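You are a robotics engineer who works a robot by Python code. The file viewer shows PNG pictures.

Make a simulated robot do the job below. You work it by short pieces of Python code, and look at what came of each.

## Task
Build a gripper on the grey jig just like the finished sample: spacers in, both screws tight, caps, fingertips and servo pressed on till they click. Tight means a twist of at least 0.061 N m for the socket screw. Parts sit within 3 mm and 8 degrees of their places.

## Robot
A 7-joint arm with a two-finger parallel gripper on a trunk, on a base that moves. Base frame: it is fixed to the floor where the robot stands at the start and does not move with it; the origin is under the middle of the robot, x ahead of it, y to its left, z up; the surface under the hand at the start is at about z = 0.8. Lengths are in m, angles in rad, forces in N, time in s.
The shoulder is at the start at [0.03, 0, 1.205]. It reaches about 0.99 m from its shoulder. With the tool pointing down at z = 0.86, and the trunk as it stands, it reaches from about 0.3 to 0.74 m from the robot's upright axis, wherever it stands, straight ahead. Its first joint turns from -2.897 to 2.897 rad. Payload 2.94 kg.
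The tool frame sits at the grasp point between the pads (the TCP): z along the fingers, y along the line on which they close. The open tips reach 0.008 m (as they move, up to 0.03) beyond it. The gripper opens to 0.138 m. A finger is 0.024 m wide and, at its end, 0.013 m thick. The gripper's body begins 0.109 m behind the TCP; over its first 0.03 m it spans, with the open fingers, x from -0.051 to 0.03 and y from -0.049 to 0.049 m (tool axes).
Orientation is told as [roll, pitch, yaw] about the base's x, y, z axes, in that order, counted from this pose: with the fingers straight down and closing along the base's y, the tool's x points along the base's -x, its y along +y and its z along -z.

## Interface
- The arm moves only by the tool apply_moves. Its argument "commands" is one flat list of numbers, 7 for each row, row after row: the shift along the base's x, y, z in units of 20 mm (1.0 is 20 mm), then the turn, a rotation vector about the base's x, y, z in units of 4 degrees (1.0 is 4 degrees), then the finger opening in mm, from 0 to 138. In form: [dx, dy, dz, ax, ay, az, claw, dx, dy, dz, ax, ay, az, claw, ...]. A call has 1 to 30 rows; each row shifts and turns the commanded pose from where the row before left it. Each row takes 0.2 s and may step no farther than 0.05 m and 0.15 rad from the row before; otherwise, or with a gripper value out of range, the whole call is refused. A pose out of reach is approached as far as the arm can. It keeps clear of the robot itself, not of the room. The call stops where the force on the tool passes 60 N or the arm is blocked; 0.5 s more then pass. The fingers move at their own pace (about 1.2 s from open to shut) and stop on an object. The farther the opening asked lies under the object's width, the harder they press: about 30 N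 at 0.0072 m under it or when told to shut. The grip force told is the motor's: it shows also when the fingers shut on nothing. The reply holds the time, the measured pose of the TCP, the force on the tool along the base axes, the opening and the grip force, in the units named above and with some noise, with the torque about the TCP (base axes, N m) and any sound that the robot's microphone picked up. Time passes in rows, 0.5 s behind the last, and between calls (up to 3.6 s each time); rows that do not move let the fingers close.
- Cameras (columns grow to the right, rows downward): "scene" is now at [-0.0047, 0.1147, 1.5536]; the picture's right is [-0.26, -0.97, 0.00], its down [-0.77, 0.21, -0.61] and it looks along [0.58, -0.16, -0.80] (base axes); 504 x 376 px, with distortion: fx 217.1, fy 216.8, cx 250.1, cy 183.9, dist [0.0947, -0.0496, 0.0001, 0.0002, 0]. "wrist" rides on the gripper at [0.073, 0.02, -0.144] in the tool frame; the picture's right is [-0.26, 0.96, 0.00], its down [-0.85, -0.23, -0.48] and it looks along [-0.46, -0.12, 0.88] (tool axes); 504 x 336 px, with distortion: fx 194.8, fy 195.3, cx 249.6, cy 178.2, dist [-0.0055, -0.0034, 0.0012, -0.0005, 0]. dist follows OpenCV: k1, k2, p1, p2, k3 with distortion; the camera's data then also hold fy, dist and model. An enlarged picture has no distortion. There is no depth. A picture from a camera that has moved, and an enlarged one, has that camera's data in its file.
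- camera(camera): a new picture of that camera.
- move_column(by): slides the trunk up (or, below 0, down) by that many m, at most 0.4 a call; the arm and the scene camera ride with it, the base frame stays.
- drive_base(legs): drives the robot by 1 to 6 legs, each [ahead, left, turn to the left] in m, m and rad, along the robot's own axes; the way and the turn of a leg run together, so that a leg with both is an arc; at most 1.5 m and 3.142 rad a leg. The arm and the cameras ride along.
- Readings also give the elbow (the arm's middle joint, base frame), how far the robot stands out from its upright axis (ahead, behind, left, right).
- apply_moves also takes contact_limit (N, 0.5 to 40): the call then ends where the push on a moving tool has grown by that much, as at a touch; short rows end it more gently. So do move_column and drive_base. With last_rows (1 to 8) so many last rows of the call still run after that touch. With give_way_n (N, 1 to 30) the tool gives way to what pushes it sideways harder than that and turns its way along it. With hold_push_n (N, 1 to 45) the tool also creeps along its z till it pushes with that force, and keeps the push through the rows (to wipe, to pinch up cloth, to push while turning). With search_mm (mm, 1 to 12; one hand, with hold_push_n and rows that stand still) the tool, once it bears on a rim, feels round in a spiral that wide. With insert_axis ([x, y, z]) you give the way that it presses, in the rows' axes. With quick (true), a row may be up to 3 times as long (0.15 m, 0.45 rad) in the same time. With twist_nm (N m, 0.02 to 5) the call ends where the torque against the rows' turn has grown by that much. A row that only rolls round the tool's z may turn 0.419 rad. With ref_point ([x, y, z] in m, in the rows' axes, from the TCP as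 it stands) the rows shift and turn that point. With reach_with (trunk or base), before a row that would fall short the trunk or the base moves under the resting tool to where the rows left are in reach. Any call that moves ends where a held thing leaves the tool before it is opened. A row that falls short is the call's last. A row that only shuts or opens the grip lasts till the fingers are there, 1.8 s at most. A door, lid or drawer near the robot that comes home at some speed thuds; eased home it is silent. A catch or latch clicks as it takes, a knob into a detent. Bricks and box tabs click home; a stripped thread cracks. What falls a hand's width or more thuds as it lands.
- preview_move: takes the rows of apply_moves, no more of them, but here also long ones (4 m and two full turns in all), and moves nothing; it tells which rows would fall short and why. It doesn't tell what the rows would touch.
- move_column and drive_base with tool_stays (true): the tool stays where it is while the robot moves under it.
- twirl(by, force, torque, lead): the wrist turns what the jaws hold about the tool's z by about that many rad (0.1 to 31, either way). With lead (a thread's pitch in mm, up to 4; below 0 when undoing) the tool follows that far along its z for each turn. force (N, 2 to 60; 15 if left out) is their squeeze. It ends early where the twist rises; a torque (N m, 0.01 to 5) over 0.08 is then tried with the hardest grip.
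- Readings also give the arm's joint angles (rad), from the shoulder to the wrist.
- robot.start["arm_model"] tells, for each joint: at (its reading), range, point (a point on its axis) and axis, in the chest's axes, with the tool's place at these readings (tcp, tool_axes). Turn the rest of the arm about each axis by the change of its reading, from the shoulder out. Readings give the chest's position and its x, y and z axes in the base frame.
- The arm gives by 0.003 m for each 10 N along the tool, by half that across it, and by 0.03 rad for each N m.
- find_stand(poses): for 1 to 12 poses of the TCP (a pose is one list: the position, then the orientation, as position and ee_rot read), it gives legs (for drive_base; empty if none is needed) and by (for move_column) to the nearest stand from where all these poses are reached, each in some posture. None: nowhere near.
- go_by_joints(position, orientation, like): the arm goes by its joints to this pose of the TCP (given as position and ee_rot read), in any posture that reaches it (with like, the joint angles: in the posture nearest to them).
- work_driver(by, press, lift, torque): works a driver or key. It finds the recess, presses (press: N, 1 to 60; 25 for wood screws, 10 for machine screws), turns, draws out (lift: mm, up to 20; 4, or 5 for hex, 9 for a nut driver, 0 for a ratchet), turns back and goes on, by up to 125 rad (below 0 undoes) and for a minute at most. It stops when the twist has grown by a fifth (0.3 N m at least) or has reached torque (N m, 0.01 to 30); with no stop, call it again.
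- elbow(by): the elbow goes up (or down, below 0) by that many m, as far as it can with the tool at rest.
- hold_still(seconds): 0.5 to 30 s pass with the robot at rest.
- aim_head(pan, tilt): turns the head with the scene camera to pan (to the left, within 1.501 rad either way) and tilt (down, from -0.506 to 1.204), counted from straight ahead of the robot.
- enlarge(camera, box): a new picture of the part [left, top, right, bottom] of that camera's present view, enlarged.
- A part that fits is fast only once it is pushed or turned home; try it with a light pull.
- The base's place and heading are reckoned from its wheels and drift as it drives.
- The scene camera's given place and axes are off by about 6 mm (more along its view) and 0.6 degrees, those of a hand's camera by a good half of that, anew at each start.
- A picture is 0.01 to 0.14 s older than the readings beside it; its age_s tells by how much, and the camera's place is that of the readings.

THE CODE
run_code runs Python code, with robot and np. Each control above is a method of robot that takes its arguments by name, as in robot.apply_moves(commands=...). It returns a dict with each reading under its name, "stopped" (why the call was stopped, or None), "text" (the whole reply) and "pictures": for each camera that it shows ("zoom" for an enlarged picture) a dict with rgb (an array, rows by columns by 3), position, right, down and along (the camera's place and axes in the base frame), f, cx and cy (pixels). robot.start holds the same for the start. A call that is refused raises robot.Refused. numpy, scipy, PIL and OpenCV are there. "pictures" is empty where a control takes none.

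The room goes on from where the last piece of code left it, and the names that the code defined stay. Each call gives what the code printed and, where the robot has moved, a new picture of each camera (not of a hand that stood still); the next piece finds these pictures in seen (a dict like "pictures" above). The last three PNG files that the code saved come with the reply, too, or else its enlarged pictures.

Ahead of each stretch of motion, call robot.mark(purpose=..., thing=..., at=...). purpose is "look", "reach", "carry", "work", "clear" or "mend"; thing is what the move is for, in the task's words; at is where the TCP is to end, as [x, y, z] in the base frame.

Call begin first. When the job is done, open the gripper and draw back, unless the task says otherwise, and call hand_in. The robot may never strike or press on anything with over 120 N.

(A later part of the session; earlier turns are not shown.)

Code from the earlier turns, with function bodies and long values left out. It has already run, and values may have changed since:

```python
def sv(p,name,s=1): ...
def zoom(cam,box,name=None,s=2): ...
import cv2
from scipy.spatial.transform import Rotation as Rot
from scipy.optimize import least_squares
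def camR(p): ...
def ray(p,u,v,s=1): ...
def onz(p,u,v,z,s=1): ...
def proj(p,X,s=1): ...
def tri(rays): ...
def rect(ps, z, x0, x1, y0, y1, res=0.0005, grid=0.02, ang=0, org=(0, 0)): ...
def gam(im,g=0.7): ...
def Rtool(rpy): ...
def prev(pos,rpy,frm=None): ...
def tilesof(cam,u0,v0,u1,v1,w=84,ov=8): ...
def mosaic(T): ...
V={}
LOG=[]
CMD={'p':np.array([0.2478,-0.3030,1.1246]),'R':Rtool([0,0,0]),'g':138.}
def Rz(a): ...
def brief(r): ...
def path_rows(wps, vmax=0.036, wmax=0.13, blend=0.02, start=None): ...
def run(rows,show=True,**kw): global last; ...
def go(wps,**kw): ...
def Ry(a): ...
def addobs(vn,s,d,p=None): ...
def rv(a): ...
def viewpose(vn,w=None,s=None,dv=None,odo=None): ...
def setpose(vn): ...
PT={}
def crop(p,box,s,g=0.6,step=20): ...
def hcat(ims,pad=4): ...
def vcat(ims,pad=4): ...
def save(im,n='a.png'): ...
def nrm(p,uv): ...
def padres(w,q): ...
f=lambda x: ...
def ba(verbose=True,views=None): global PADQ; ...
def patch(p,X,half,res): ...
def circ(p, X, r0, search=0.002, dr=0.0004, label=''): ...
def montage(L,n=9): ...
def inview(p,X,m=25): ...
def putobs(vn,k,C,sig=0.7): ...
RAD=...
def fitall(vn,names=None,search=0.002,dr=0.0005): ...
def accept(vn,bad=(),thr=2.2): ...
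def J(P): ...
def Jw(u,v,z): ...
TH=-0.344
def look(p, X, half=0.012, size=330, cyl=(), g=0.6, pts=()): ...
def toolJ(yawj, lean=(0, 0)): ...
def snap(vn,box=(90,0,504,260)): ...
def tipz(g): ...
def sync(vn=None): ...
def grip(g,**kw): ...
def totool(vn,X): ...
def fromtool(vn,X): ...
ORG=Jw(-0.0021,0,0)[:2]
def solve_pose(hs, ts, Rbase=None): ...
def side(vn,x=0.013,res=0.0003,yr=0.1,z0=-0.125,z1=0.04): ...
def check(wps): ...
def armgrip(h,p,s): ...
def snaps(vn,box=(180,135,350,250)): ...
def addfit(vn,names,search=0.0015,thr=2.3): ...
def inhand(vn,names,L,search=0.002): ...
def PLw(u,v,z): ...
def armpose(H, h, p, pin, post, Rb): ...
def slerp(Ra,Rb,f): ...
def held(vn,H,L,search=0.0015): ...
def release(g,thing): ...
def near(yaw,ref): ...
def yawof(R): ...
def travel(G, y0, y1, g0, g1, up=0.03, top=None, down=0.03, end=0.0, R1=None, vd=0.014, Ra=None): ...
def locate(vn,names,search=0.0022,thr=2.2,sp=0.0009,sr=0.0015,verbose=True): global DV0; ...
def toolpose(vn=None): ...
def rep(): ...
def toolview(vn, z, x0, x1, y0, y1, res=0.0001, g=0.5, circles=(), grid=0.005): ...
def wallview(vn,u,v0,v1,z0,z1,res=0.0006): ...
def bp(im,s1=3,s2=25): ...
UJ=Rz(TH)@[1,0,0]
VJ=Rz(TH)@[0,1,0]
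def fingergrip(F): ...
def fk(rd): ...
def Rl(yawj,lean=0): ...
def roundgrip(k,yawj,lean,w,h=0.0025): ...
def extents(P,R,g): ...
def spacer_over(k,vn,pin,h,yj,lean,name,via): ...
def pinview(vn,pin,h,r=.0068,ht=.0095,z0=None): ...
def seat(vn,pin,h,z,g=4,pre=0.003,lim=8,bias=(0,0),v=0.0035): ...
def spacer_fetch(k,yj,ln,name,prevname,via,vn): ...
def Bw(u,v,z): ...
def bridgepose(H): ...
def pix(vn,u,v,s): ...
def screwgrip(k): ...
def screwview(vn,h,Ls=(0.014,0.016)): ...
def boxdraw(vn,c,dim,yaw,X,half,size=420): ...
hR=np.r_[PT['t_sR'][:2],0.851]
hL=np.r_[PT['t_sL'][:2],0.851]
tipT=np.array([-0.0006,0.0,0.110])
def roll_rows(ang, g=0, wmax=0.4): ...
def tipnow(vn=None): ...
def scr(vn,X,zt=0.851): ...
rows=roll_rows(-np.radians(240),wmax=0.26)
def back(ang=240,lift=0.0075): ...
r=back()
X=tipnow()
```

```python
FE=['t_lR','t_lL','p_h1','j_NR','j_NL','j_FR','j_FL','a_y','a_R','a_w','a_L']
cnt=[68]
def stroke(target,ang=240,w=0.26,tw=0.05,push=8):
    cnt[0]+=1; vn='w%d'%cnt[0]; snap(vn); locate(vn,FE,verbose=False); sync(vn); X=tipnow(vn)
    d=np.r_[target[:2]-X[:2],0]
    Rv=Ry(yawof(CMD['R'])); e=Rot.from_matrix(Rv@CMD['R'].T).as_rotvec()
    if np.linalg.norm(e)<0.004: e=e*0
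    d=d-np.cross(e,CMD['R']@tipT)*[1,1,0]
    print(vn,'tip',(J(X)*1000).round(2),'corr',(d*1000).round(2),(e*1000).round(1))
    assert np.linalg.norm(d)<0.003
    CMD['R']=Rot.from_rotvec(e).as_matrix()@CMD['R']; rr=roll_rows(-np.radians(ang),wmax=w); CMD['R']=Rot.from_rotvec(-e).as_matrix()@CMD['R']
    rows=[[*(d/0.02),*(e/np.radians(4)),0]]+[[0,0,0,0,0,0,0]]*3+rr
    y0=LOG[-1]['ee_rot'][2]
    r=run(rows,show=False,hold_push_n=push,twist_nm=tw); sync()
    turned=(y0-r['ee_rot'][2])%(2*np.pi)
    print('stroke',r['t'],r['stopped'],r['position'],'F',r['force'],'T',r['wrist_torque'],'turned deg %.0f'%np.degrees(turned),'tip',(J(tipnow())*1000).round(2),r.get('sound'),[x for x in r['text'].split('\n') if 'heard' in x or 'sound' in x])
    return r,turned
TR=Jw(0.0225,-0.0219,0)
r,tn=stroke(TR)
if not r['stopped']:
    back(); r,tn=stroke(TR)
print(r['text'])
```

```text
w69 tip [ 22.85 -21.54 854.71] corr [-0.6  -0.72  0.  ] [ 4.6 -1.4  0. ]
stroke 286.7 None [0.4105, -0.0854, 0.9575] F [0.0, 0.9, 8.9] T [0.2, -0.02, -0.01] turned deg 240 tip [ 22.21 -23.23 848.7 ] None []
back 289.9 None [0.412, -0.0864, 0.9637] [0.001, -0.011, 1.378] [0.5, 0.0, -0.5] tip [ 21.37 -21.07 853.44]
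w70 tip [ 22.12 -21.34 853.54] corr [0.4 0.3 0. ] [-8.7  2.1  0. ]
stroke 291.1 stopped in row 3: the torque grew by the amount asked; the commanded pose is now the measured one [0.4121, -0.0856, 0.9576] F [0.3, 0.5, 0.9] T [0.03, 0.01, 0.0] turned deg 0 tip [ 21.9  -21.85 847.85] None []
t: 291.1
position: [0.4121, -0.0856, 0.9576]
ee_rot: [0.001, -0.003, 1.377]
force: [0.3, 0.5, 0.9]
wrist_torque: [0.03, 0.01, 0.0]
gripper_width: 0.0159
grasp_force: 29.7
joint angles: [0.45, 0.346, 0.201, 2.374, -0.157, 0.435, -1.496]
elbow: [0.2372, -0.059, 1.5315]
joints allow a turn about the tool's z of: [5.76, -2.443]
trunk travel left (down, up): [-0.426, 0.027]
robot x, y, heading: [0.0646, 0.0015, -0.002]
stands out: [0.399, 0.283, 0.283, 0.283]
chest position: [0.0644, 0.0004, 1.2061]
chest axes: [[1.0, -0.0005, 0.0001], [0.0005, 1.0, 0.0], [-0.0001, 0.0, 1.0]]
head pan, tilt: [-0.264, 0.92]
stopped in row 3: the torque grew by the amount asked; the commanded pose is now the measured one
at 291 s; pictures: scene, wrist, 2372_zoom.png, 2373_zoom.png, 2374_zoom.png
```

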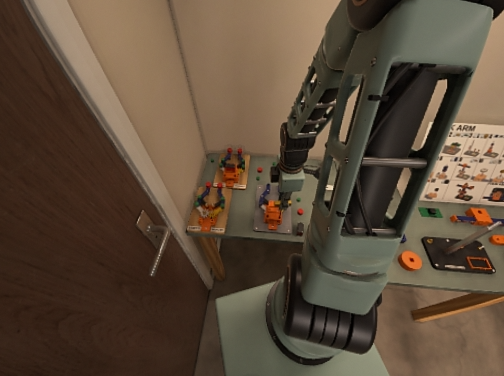

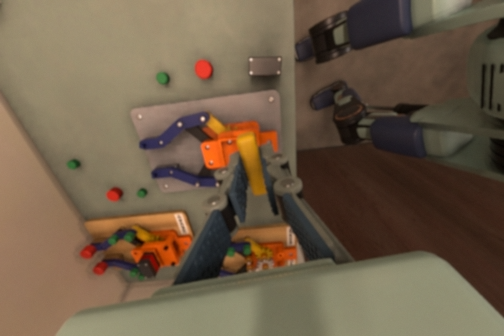

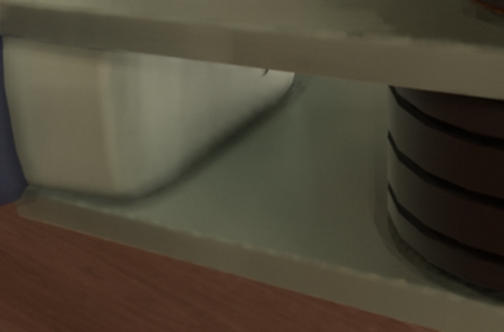

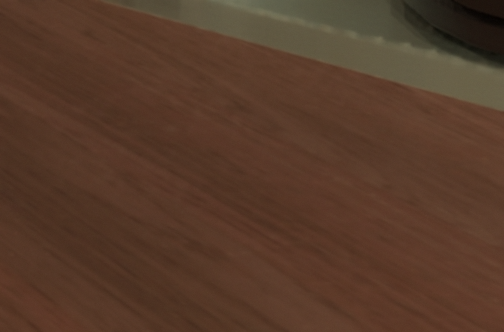

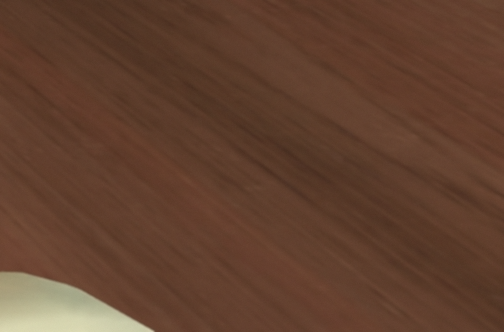

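```python
def roll_rows(ang,g=0,wmax=0.40):
    n=int(np.ceil(abs(ang)/wmax+1)); w=np.ones(n); w[0]=w[-1]=0.5; w*=ang/w.sum()
    return [[0,0,0,0,0,a/np.radians(4),g] for a in w]
def stroke(target,ang=240,w=0.17,tw=0.045,push=8,inside=False):
    rows=[[0,0,0,0,0,0,0]]
    if not inside:
        cnt[0]+=1; vn='w%d'%cnt[0]; snap(vn,(130,60,380,230)); locate(vn,FE,verbose=False); sync(vn); X=tipnow(vn)
        d=np.r_[target[:2]-X[:2],0]
        print(vn,'tip',(J(X)*1000).round(2),'corr',(d*1000).round(2))
        assert np.linalg.norm(d)<0.003
        rows=[[*(d/0.02),0,0,0,0]]+[[0,0,0,0,0,0,0]]*2
    rows=rows+roll_rows(-np.radians(ang),wmax=w); assert len(rows)<=30
    y0=LOG[-1]['ee_rot'][2]
    r=run(rows,show=False,hold_push_n=push,twist_nm=tw); sync()
    turned=(y0-r['ee_rot'][2]+0.2)%(2*np.pi)-0.2
    print('stroke',r['t'],r['stopped'],r['position'],r['ee_rot'],'F',r['force'],'T',r['wrist_torque'],'turned deg %.0f'%np.degrees(turned),'tip',(J(tipnow())*1000).round(2),[x for x in r['text'].split('\n') if 'heard' in x or 'sound' in x])
    return r,turned
r,tn=stroke(TR,inside=True)
for i in range(2):
    if r['stopped']: break
    back(); r,tn=stroke(TR)
print(r['text']); save(np.zeros((8,8,3),np.uint8),'a.png')
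```

```text
stroke 297.1 None [0.412, -0.0841, 0.958] [0.003, 0.001, -2.815] F [0.0, 1.4, 9.2] T [0.1, 0.0, -0.02] turned deg 240 tip [ 23.35 -22.46 846.9 ] []
back 300.2 None [0.4115, -0.0866, 0.9619] [0.003, -0.002, 1.374] [0.7, -0.4, 0.2] tip [ 22.14 -22.53 852.51]
w71 tip [ 22.65 -22.01 852.64] corr [-0.1   0.16  0.  ]
stroke 305.0 stopped in row 22: the torque grew by the amount asked; the commanded pose is now the measured one [0.4123, -0.0853, 0.9566] [-0.001, 0.003, -1.436] F [-0.8, 0.4, 0.7] T [0.06, -0.02, 0.03] turned deg 161 tip [ 22.66 -23.16 846.87] []
t: 305.0
position: [0.4123, -0.0853, 0.9566]
ee_rot: [-0.001, 0.003, -1.436]
force: [-0.8, 0.4, 0.7]
wrist_torque: [0.06, -0.02, 0.03]
gripper_width: 0.0159
grasp_force: 29.8
joint angles: [-0.188, 0.384, -0.499, 2.374, 0.417, 0.464, 0.778]
elbow: [0.2574, 0.0131, 1.5292]
joints allow a turn about the tool's z of: [2.967, -5.236]
trunk travel left (down, up): [-0.426, 0.027]
robot x, y, heading: [0.0646, 0.0015, -0.002]
stands out: [0.401, 0.283, 0.283, 0.283]
chest position: [0.0641, 0.001, 1.2059]
chest axes: [[1.0, -0.0005, 0.0], [0.0005, 1.0, 0.0], [0.0, 0.0, 1.0]]
head pan, tilt: [-0.264, 0.92]
stopped in row 22: the torque grew by the amount asked; the commanded pose is now the measured one
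at 305 s; pictures: scene, wrist, a.png
```

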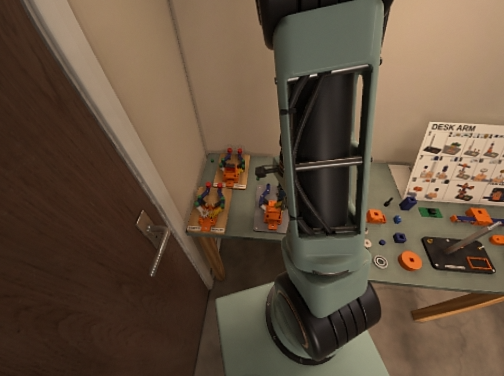

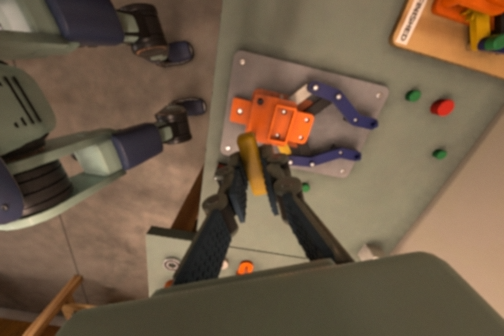

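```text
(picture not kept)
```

```python
r,tn=stroke(TR,ang=55,w=0.04,tw=0.075,inside=True); print(tn); print(r['text'])
```

```text
stroke 307.8 stopped in row 6: the torque grew by the amount asked; the commanded pose is now the measured one [0.4122, -0.0857, 0.9566] [-0.002, 0.006, -1.589] F [-0.6, 1.1, 0.5] T [0.02, 0.01, 0.05] turned deg 9 tip [ 23.15 -21.87 846.93] []
0.15300000000000002
t: 307.8
position: [0.4122, -0.0857, 0.9566]
ee_rot: [-0.002, 0.006, -1.589]
force: [-0.6, 1.1, 0.5]
wrist_torque: [0.02, 0.01, 0.05]
gripper_width: 0.0159
grasp_force: 29.2
joint angles: [-0.215, 0.391, -0.532, 2.372, 0.456, 0.473, 0.894]
elbow: [0.2558, 0.0191, 1.5282]
joints allow a turn about the tool's z of: [2.793, -5.411]
trunk travel left (down, up): [-0.426, 0.028]
robot x, y, heading: [0.0646, 0.0015, -0.002]
stands out: [0.401, 0.283, 0.283, 0.283]
chest position: [0.064, 0.001, 1.2058]
chest axes: [[1.0, -0.0005, 0.0001], [0.0005, 1.0, 0.0], [-0.0001, 0.0, 1.0]]
head pan, tilt: [-0.264, 0.92]
stopped in row 6: the torque grew by the amount asked; the commanded pose is now the measured one
at 308 s; pictures: scene, wrist
```

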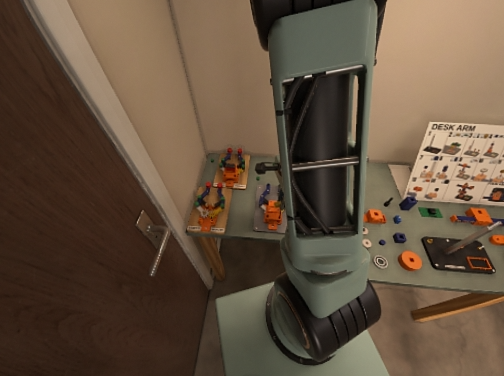

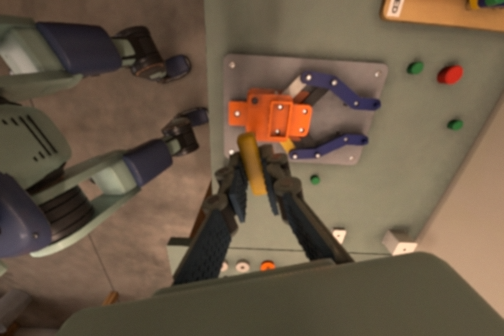

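```python
def twist(n=4):
    T=[]
    for i in range(n):
        q=robot.hold_still(seconds=0.5); T.append(q['wrist_torque'][2])
    LOG.append({k:v for k,v in q.items() if k!='pictures'}); print('twist',T,np.mean(T),q['t']); return q
q=twist(5); print(q['text'])
Z=[l['wrist_torque'][2] for l in LOG if 'wrist_torque' in l and np.linalg.norm(l['force'])<1.2 and l['t']<300]; print(np.mean(Z),np.std(Z),len(Z))
```

```text
twist [-0.02, 0.0, 0.01, 0.02, 0.04] 0.01 310.3
t: 310.3
position: [0.4122, -0.0857, 0.9566]
ee_rot: [-0.002, 0.006, -1.589]
force: [0.4, 0.9, 0.0]
mean force: [-0.24, 0.14, -0.13]
wrist_torque: [0.01, 0.01, 0.04]
gripper_width: 0.0159
grasp_force: 29.9
joint angles: [-0.215, 0.391, -0.532, 2.372, 0.456, 0.473, 0.895]
elbow: [0.2558, 0.0191, 1.5282]
trunk travel left (down, up): [-0.426, 0.028]
robot x, y, heading: [0.0646, 0.0015, -0.002]
stands out: [0.401, 0.283, 0.283, 0.283]
chest position: [0.0641, 0.001, 1.206]
chest axes: [[1.0, -0.0005, 0.0], [0.0005, 1.0, 0.0], [0.0, 0.0, 1.0]]
head pan, tilt: [-0.264, 0.92]
-0.0025333333333333336 0.019465753403235014 75
at 310 s; pictures: scene, wrist
```

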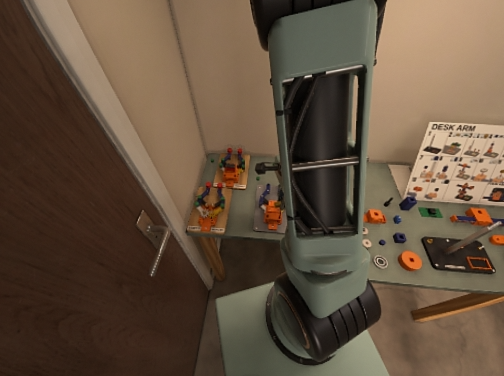

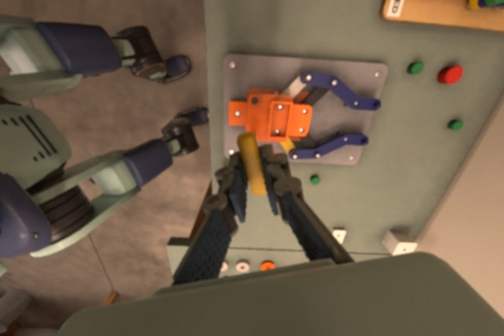

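```python
snap('w72',(130,60,380,230)); locate('w72',FE); sync('w72'); X=tipnow('w72'); print(J(X)*1000)
TL=Jw(0.0225,0.0221,0)
Rt=Ry(1.376); y0=yawof(CMD['R']); dy=1.376-y0
Pt=np.r_[TL[:2],0.8565]-Rt@tipT
d=Pt-CMD['p']; print(d,dy)
w=np.array([.35,.8,1,1,1,1,1,1,.8,.35]); w/=w.sum(); up=0.0115
rows=[[0,0,0.004/0.02,0,0,0,0],[0,0,0.005/0.02,0,0,0,0]]
dz=np.array([0.0025,0.001,0,0,0,0,0,0,0,0]); dz[-2:]=(d[2]-0.0125)/2
rows+=[[d[0]*a/0.02,d[1]*a/0.02,z/0.02,0,0,dy*a/np.radians(4),0] for a,z in zip(w,dz)]
robot.mark(purpose='carry',thing='hex key to the left socket screw',at=list(Pt))
r=run(rows,quick=True); rep()
snap('w73',(130,60,380,230)); locate('w73',FE); X=tipnow('w73'); print(J(X)*1000); cnt[0]=73
snaps('s73',(240,160,324,235))
save(scr('s73',X),'a.png')
```

```text
w72 dv [-0.07 -0.28 -0.02 -0.98 -0.8   1.1 ] {'t_lR': [-0.78, -0.17], 't_lL': [-0.53, 0.04], 'p_h1': [-0.01, -0.01], 'j_NR': [0.34, 0.22], 'j_NL': [0.55, -0.15], 'j_FR': [0.2, 0.59], 'a_y': [0.33, 0.2], 'a_R': [0.09, -0.26], 'a_w': [-0.18, 0.19], 'a_L': [0.45, -0.1]}
[ 23.3831 -22.454  847.11  ]
[0.0141 0.0418 0.0094] 2.965883590631573
t: 313.1 | position: [0.4254, -0.0465, 0.9667] | ee_rot: [0.011, 0.018, 1.382] | force: [-3.0, -3.6, 2.9] | wrist_torque: [-0.38, 0.44, -0.02] | gripper_width: 0.0159 | grasp_force: 29.8 | joints allow a turn about the tool's z of: [5.585, -2.618]
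  cmd [ 0.4253 -0.0441  0.9665]  meas-cmd mm [ 0.1222 -2.4073  0.2   ]  rot err mrad [-9.0061 12.3959  5.8703]
  est [ 0.4246 -0.0457  0.967 ] J [ 22.5  19.8 967. ] est-cmd [-0.7  -1.59  0.5 ] [-10.4  15.    3.8] chest [0.0637, 0.0005, 1.206] base [0.0645, 0.0015, -0.002]
w73 dv [ 0.09 -0.69  0.29 -0.31 -0.57  0.15] {'p_h1': [0.14, -0.03], 'j_NR': [-0.47, -0.01], 'j_FL': [-0.35, 0.13]}
[ 21.6848  17.3928 857.3136]
at 313 s; pictures: scene, wrist, a.png
```

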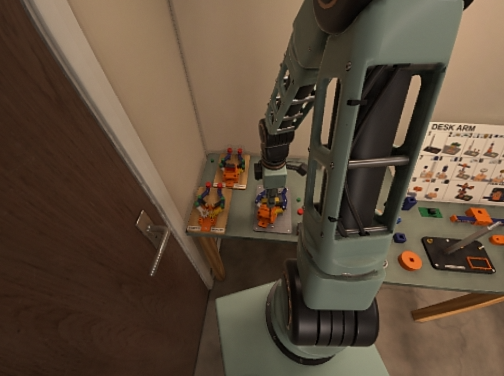

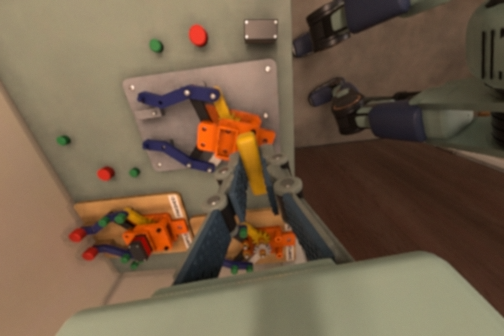

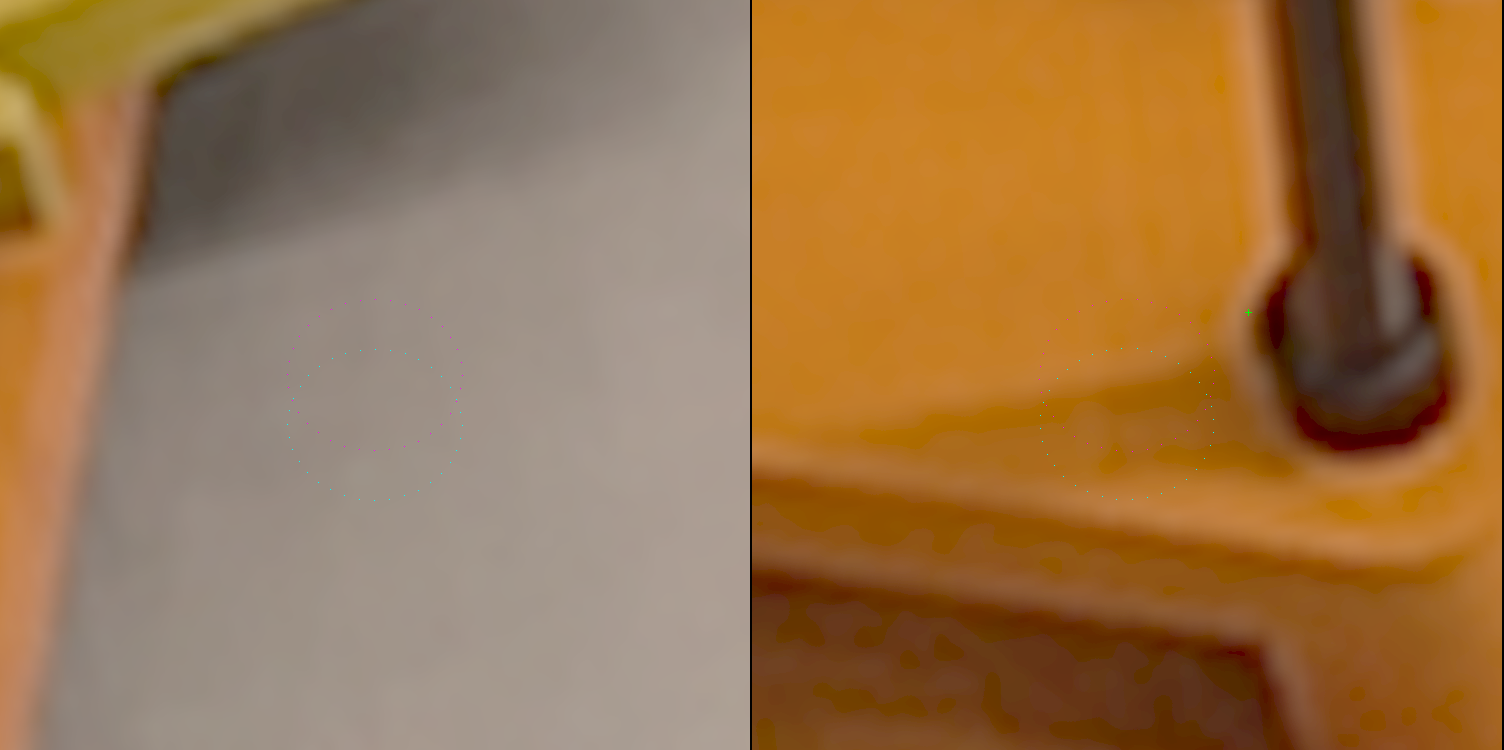

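```python
snap('w73',(90,0,504,260)); 
L=locate('w73',['p_h1','j_NR','j_NL','j_FR','j_FL','g1','r1','g2','r2'])
snaps('s73',(225,160,324,245))
C0=Jw(0.07,0,0.83)
save(look(V['s73'],C0,0.12,1100,g=0.6),'a.png'); save(look(V['w73'],C0,0.12,1100,g=0.6),'b.png')
print(r['text'])
```

```text
w73 dv [ 0.06 -0.69  0.65 -0.62 -0.81  1.18] {'p_h1': [0.22, -0.03], 'j_NR': [-0.44, 0.08], 'j_FR': [-0.47, -0.04], 'j_FL': [-0.23, -0.11], 'g1': [0.08, -0.05], 'r1': [-0.21, 0.03], 'g2': [0.08, 0.13], 'r2': [0.08, 0.22]}
t: 313.1
position: [0.4254, -0.0465, 0.9667]
ee_rot: [0.011, 0.018, 1.382]
force: [-3.0, -3.6, 2.9]
wrist_torque: [-0.38, 0.44, -0.02]
gripper_width: 0.0159
grasp_force: 29.8
joint angles: [0.257, 0.333, 0.148, 2.342, -0.143, 0.489, -1.37]
elbow: [0.2403, -0.0351, 1.5359]
joints allow a turn about the tool's z of: [5.585, -2.618]
trunk travel left (down, up): [-0.426, 0.028]
robot x, y, heading: [0.0645, 0.0015, -0.002]
stands out: [0.416, 0.283, 0.283, 0.283]
chest position: [0.0637, 0.0005, 1.206]
chest axes: [[1.0, -0.0006, 0.0003], [0.0006, 1.0, 0.0005], [-0.0003, -0.0005, 1.0]]
head pan, tilt: [-0.264, 0.92]
at 313 s; pictures: a.png, b.png
```

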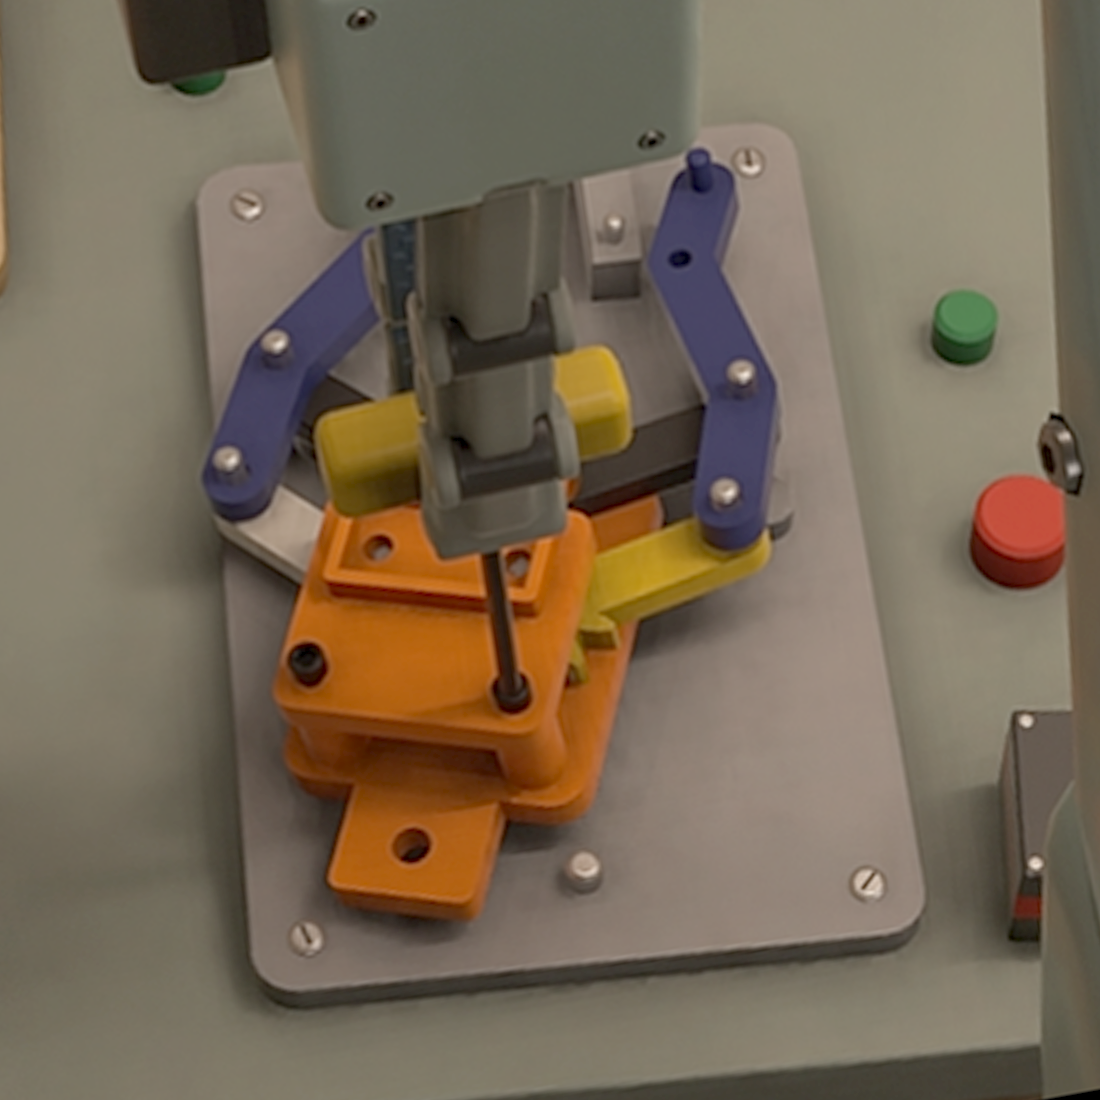

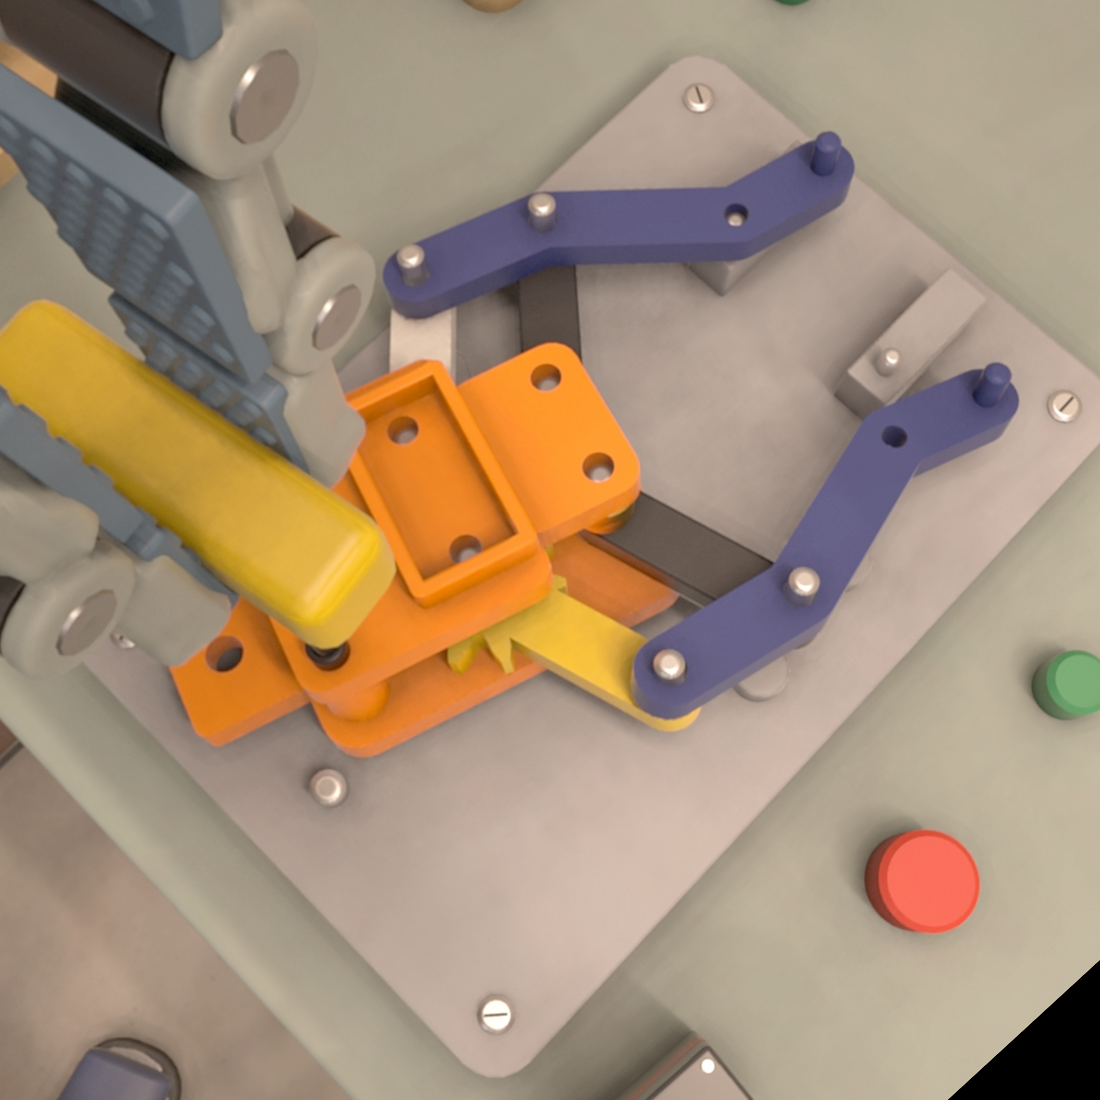

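```python
def lookray(p,X,half,size,px,py):
    X=np.array(X,float); d=np.linalg.norm(X-p['position']); w=(X-p['position'])/d; rgt=np.cross(w,[0,0,1.]); rgt/=np.linalg.norm(rgt); dn=np.cross(w,rgt)
    Q=X+(px/(size-1)*2-1)*half*rgt+(py/(size-1)*2-1)*half*dn; v=Q-p['position']; return p['position'],v/np.linalg.norm(v)
def rayto(p,C): v=C-p['position']; return p['position'],v/np.linalg.norm(v)
# scene offset on fixed features
L=[]
for k in ['j_NR','j_NL','j_FR','j_FL','g1']:
    C,r_,s,vis=circ(V['s73'],PT[k],RAD[k]/1000,0.002,0.0003,k); L.append(vis); print(k,((J(C)-J(PT[k]))*1000).round(2),round(s,2))
picks={'tail':((411,846),(224,655),4.2),'gL':((378,547),(402,430),3.3),'gR':((518,563),(465,550),3.3),'a_w':((227,459),(411,257),1.9),'a_L':((275,342),(542,205),1.9),'a_y':((724,492),(669,662),1.9),'a_R':((741,372),(804,580),1.9),'kR':((680,258),(894,436),2.5),'pegR':((698,158),(997,373),2.6),'jkR':((614,223),(891,356),1.3),'jp1':((583,866),(328,787),2.6)}
CUR={}
for k,(a,b,rad) in picks.items():
    X,e=tri([lookray(V['s73'],C0,0.12,1100,*a),lookray(V['w73'],C0,0.12,1100,*b)]); CUR[k]=X; print(k,(J(X)*1000).round(1),e)
print({k:RAD[k] for k in ['j_kL','j_kR','p_h1','t_gL','a_y','FA_1','FA_2','FA_3']})
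save(montage(L),'a.png')
```

```text
j_NR [0.17 0.12 0.  ] 3.22
j_NL [0.13 0.12 0.  ] 2.71
j_FR [-0.03  0.16  0.  ] 2.54
j_FL [-0.07  0.13  0.  ] 2.54
g1 [0.54 0.2  0.  ] 2.99
tail [  4.5  36.1 822.6] [np.float64(0.26), np.float64(0.26)]
gL [ 63.9  37.3 847.1] [np.float64(0.13), np.float64(0.13)]
gR [ 54.1   8.4 851.5] [np.float64(0.04), np.float64(0.04)]
a_w [ 95.5  68.2 838.2] [np.float64(0.14), np.float64(0.14)]
a_L [124.7  55.6 839.4] [np.float64(0.06), np.float64(0.06)]
a_y [ 65.6 -36.9 854. ] [np.float64(0.03), np.float64(0.03)]
a_R [ 96.8 -44.8 852.6] [np.float64(0.03), np.float64(0.03)]
kR [138.8 -37.2 838.3] [np.float64(0.13), np.float64(0.13)]
pegR [163.1 -44.1 843. ] [np.float64(0.01), np.float64(0.01)]
jkR [156.2 -24.  830.3] [np.float64(0.13), np.float64(0.13)]
jp1 [  0.1   0.2 814.5] [np.float64(0.12), np.float64(0.12)]
{'j_kL': 1.3, 'j_kR': 1.3, 'p_h1': 4.15, 't_gL': 3.28, 'a_y': 1.65, 'FA_1': 3.25, 'FA_2': 3.25, 'FA_3': 2.7}
at 313 s; pictures: a.png
```

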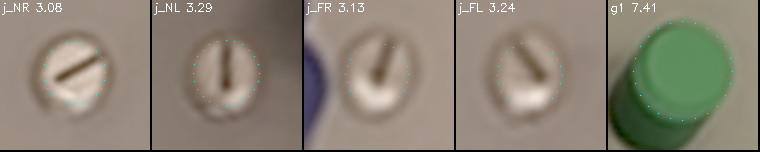

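```python
d=-0.0012*UJ-0.0042*VJ
robot.mark(purpose='mend',thing='hex key stuck in the right screw',at=list(CMD['p']+d))
rows=[[*(d*a/0.02),0,0,0,0] for a in (0.25,0.4,0.35)]+[[0,0,0,0,0,0,0]]*3
r=run(rows); rep()
def both(n,C=None,half=0.12,box=(90,0,504,260),sbox=(225,160,324,245),feats=('p_h1','j_NR','j_NL','j_FR','j_FL','g1','r1','g2','r2')):
    snap('w%d'%n,box); locate('w%d'%n,list(feats)); snaps('s%d'%n,sbox); C=C0 if C is None else C
    save(look(V['s%d'%n],C,half,1100,g=0.6),'a.png'); save(look(V['w%d'%n],C,half,1100,g=0.6),'b.png')
both(74)
```

```text
t: 314.4 | position: [0.4246, -0.0487, 0.9665] | ee_rot: [0.0, 0.01, 1.375] | force: [-0.7, -1.2, 0.4] | mean force: [-1.12, -1.27, -0.15] | wrist_torque: [-0.11, 0.1, 0.01] | gripper_width: 0.0159 | grasp_force: 29.9 | joints allow a turn about the tool's z of: [5.585, -2.618]
  cmd [ 0.4227 -0.0476  0.9665]  meas-cmd mm [ 1.8684 -1.0581  0.    ]  rot err mrad [-3.2493  0.0848 -0.9954]
  est [ 0.4243 -0.0486  0.9671] J [ 23.2  16.9 967.1] est-cmd [ 1.6 -1.   0.6] [-1.5 -0.3 -1. ] chest [0.064, 0.0008, 1.206] base [0.0646, 0.0015, -0.002]
w74 dv [-1.1  -0.42  0.02 -0.22  0.86  0.54] {'p_h1': [0.21, 0.01], 'j_NR': [-0.48, 0.12], 'j_FR': [-0.38, -0.06], 'j_FL': [-0.23, -0.18], 'g1': [0.09, -0.04], 'r1': [-0.24, 0.02], 'g2': [0.17, -0.02], 'r2': [0.26, 0.04]}
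at 314 s; pictures: scene, wrist, a.png, b.png
```

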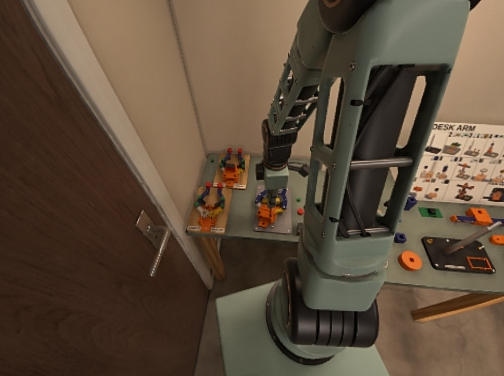

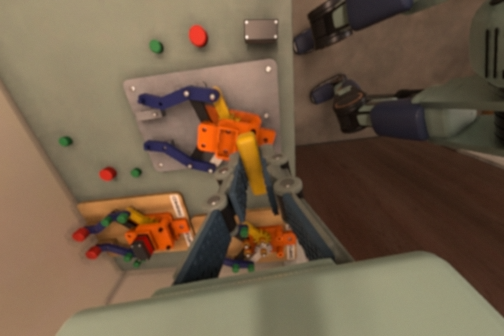

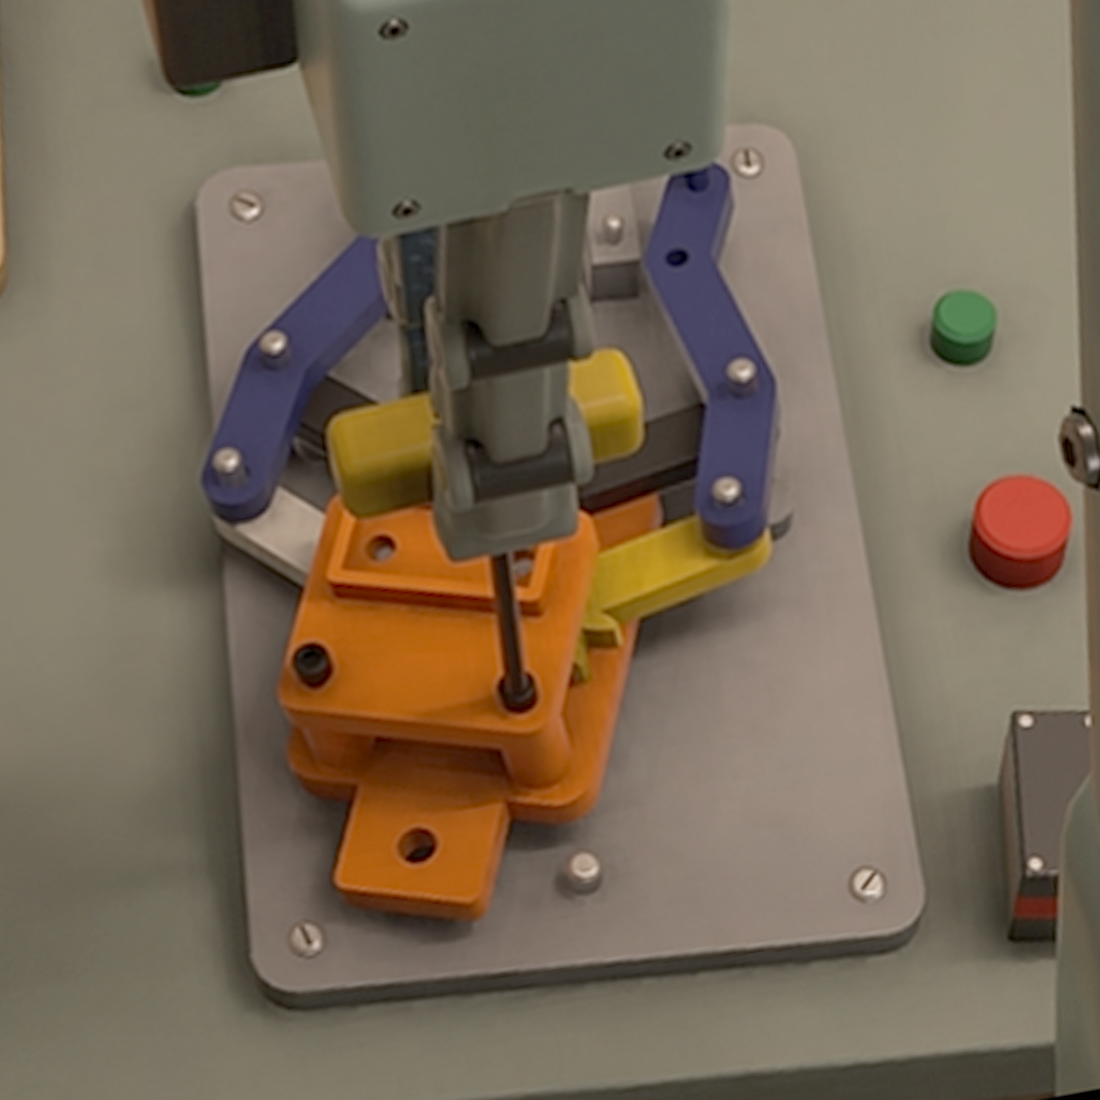

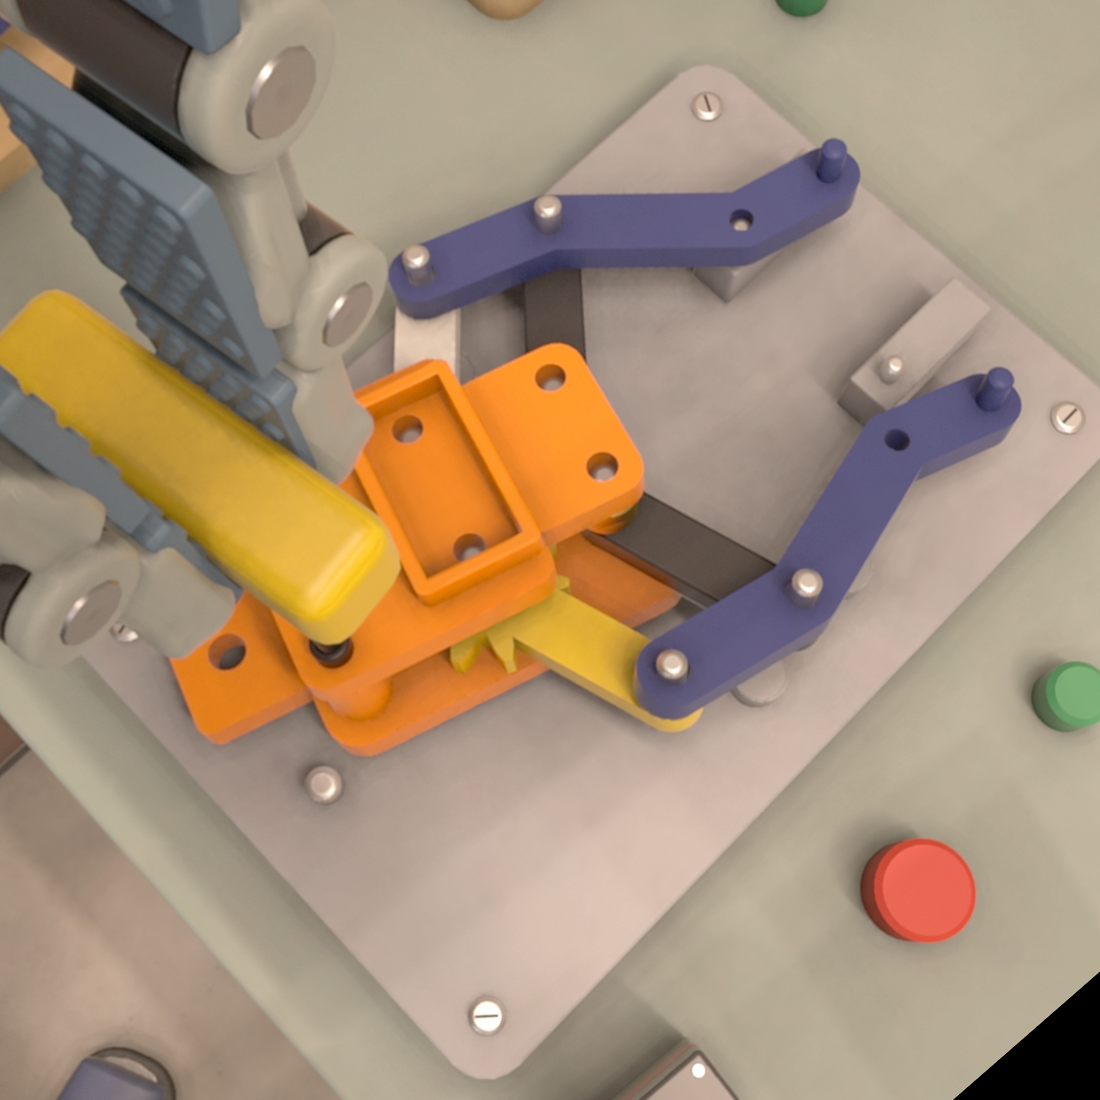

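```python
RJ=Rz(TH); OJ=np.r_[ORG,0]
def W3(q): return OJ+RJ@np.array(q)
BASEF={'p_h1':4.15,'t_gL':3.28,'t_gR':3.28,'t_lL':3.28,'t_lR':3.28}
NOM={k:J(PT[k]) for k in BASEF}; NOM['scR']=np.array([0.0227,-0.0218,0.848]); NOM['h2']=np.array([0.0732,-0.0004,0.8078]); NOM['h1b']=np.array([0,0,0.8078])
O0=np.array([0,0,0.8158])
def bp(x,k): return W3(O0+x[:3]+Rot.from_euler('xyz',x[3:]).as_matrix()@((NOM[k] if isinstance(k,str) else np.array(k))-O0))
def fitbase(views,x0,search=0.003,thr=2.3,L=None):
    x=np.array(x0,float)
    for se in (search,0.001):
        obs=[]; LL=[]
        for vn in views:
            for k,rad in BASEF.items():
                X=bp(x,k)
                if not inview(V[vn],X,20): continue
                C,r_,s,vis=circ(V[vn],X,rad/1000,se,0.0003,vn+k[1:]); cv2.putText(vis,'%.2f'%s,(2,146),0,0.4,(255,255,255),1); LL.append(vis)
                if s>thr: obs.append((k,)+rayto(V[vn],C))
        def f(y): return np.r_[np.concatenate([np.cross(bp(y,k)-o,d) for k,o,d in obs])/0.0002,(y-x0)/[.01,.01,.004,.05,.05,.1]]
        x=least_squares(f,x,x_scale=[.001]*3+[.01]*3,loss='soft_l1',f_scale=2).x
    if L is not None: L+=LL
    print('base: tail',(x[:3]*1000).round(1),'roll,pitch,yaw',np.degrees(x[3:]).round(1),'n',len(obs),'res',[round(1000*float(np.linalg.norm(np.cross(bp(x,k)-o,d))),1) for k,o,d in obs],'screw',(J(bp(x,'scR'))*1000).round(1),'h1 under',(J(bp(x,'h1b'))*1000).round(1),'h2 under',(J(bp(x,'h2'))*1000).round(1))
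    return x
def track(views,k,X,rad,L,search=0.003):
    rays=[]
    for vn in views:
        C,r_,s,vis=circ(V[vn],X,rad/1000,search,0.0003,vn+k); cv2.putText(vis,'%.2f'%s,(2,146),0,0.4,(255,255,255),1); L.append(vis); rays.append(rayto(V[vn],C))
    Y,e=tri(rays); print(k,(J(Y)*1000).round(1),[float(a) for a in e]); return Y
L=[]
xb=fitbase(['w74','s74'],np.array([0.0045,0.035,0.0068,np.radians(-8),0,np.radians(-18.5)]),L=L)
for k,rad in (('a_w',1.85),('a_L',1.85),('a_y',1.85),('a_R',1.85),('kR',2.6)): CUR[k]=track(['w74','s74'],k,CUR[k],rad,L,0.002)
save(montage(L,10),'a.png')
save(hcat([look(V['w74'],PT['j_kR']+[0,-0.006,0],0.02,700,g=0.6),look(V['w74'],PT['j_kL'],0.02,700,g=0.6)],2),'b.png')
```

```text
base: tail [ 4.9 35.   6.6] roll,pitch,yaw [ -8.6   0.8 -17.5] n 7 res [0.2, 0.2, 0.2, 0.1, 0.2, 0.1, 0.1] screw [ 22.   12.1 857.1] h1 under [  4.5  33.9 814.4] h2 under [ 74.2  11.5 813.5]
a_w [ 94.6  67.7 839.3] [0.54, 0.54]
a_L [123.7  55.1 839.3] [0.23, 0.23]
a_y [ 66.1 -37.9 855. ] [0.2, 0.2]
a_R [ 98.1 -45.6 850.2] [0.23, 0.23]
kR [140.3 -36.7 836.5] [0.18, 0.18]
at 314 s; pictures: a.png, b.png
```

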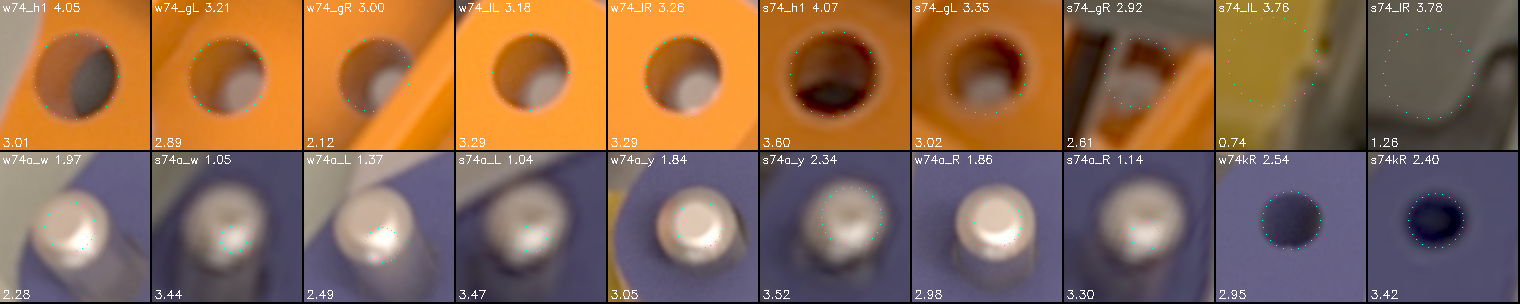

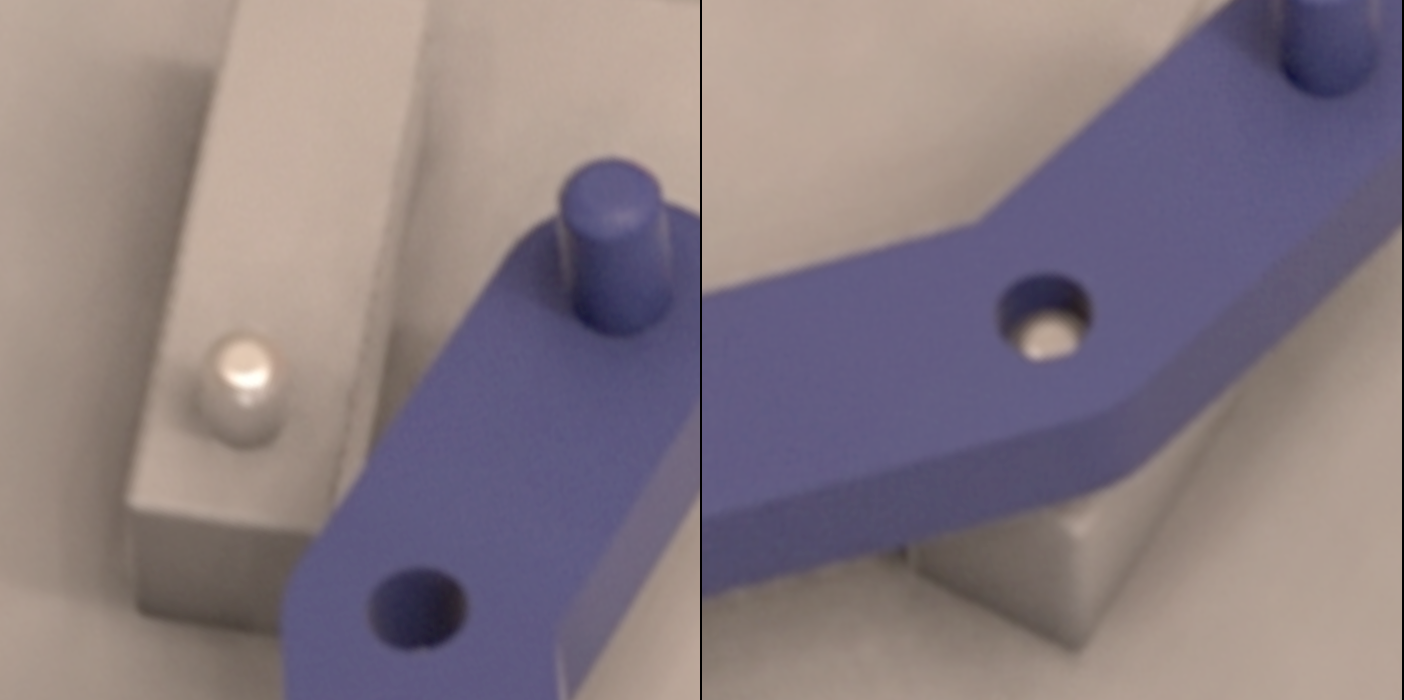

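```python
def slide(du,dv,dz,dyaw,lim=4,n=None,still=0):
    d=(UJ*du+VJ*dv+np.array([0,0,dz]))/1000; n=n or max(2,int(np.ceil(np.linalg.norm(d)/0.003)))
    tip=np.array([0,0,-0.11])-0.0042*VJ
    a=np.radians(dyaw); d2=d-(Rz(a)@tip-tip)
    w=np.ones(n); w[0]=w[-1]=0.6; w/=w.sum()
    rows=[[*(d2*x/0.02),0,0,a*x/np.radians(4),0] for x in w]+[[0,0,0,0,0,0,0]]*still
    r=run(rows,contact_limit=lim); f=np.array(r['force']); print('F in J',(RJ.T@f).round(1)); return r
robot.mark(purpose='mend',thing='assembly back onto the jig pins',at=list(CMD['p']-0.034*VJ-[0,0,0.009]))
r=slide(-0.3,-14.5,-1.3,7); rep()
both(75); L=[]
xb=fitbase(['w75','s75'],xb+np.array([-0.002,-0.0135,-0.0018,0,-0.02,np.radians(7)]),search=0.004,L=L)
CUR['kR']=track(['w75','s75'],'kR',CUR['kR']+0.4*(np.r_[PT['j_kR'][:2],0.841]-CUR['kR']),2.6,L,0.005)
save(montage(L,10),'c.png')
```

```text
t: 315.8 | position: [0.4184, -0.0616, 0.9641] | ee_rot: [0.0, 0.004, 1.499] | force: [1.2, 1.1, -1.4] | wrist_torque: [0.01, -0.04, -0.01] | gripper_width: 0.0159 | grasp_force: 30.2 | joints allow a turn about the tool's z of: [5.76, -2.443]
  cmd [ 0.4171 -0.061   0.9652]  meas-cmd mm [ 1.3335 -0.5519 -1.1   ]  rot err mrad [ 2.7493 -0.7477  0.8299]
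F in J [ 0.8  1.4 -1.4]
  est [ 0.4167 -0.0616  0.9649] J [ 20.4   2.2 964.9] est-cmd [-0.36 -0.53 -0.34] [ 3.6 -0.2  1.7] chest [0.0641, 0.0011, 1.2059] base [0.0646, 0.0015, -0.002]
w75 dv [ 0.61 -0.88  0.24 -0.05 -1.24  0.07] {'j_NR': [-0.2, -0.0], 'j_FR': [0.4, 0.5], 'g1': [0.08, -0.31], 'r1': [-0.09, -0.21], 'g2': [-0.13, 0.06], 'r2': [-0.25, 0.06]}
base: tail [ 3.  20.5  4.7] roll,pitch,yaw [-5.6 -1.2 -8.8] n 7 res [0.2, 0.2, 0.0, 0.1, 0.1, 0.3, 0.1] screw [ 21.9  -1.2 855.1] h1 under [  3.1  19.7 812.5] h2 under [ 75.3   8.1 814.1]
kR [153.3 -28.3 829.8] [3.41, 3.41]
at 316 s; pictures: scene, wrist, a.png, b.png, c.png
```

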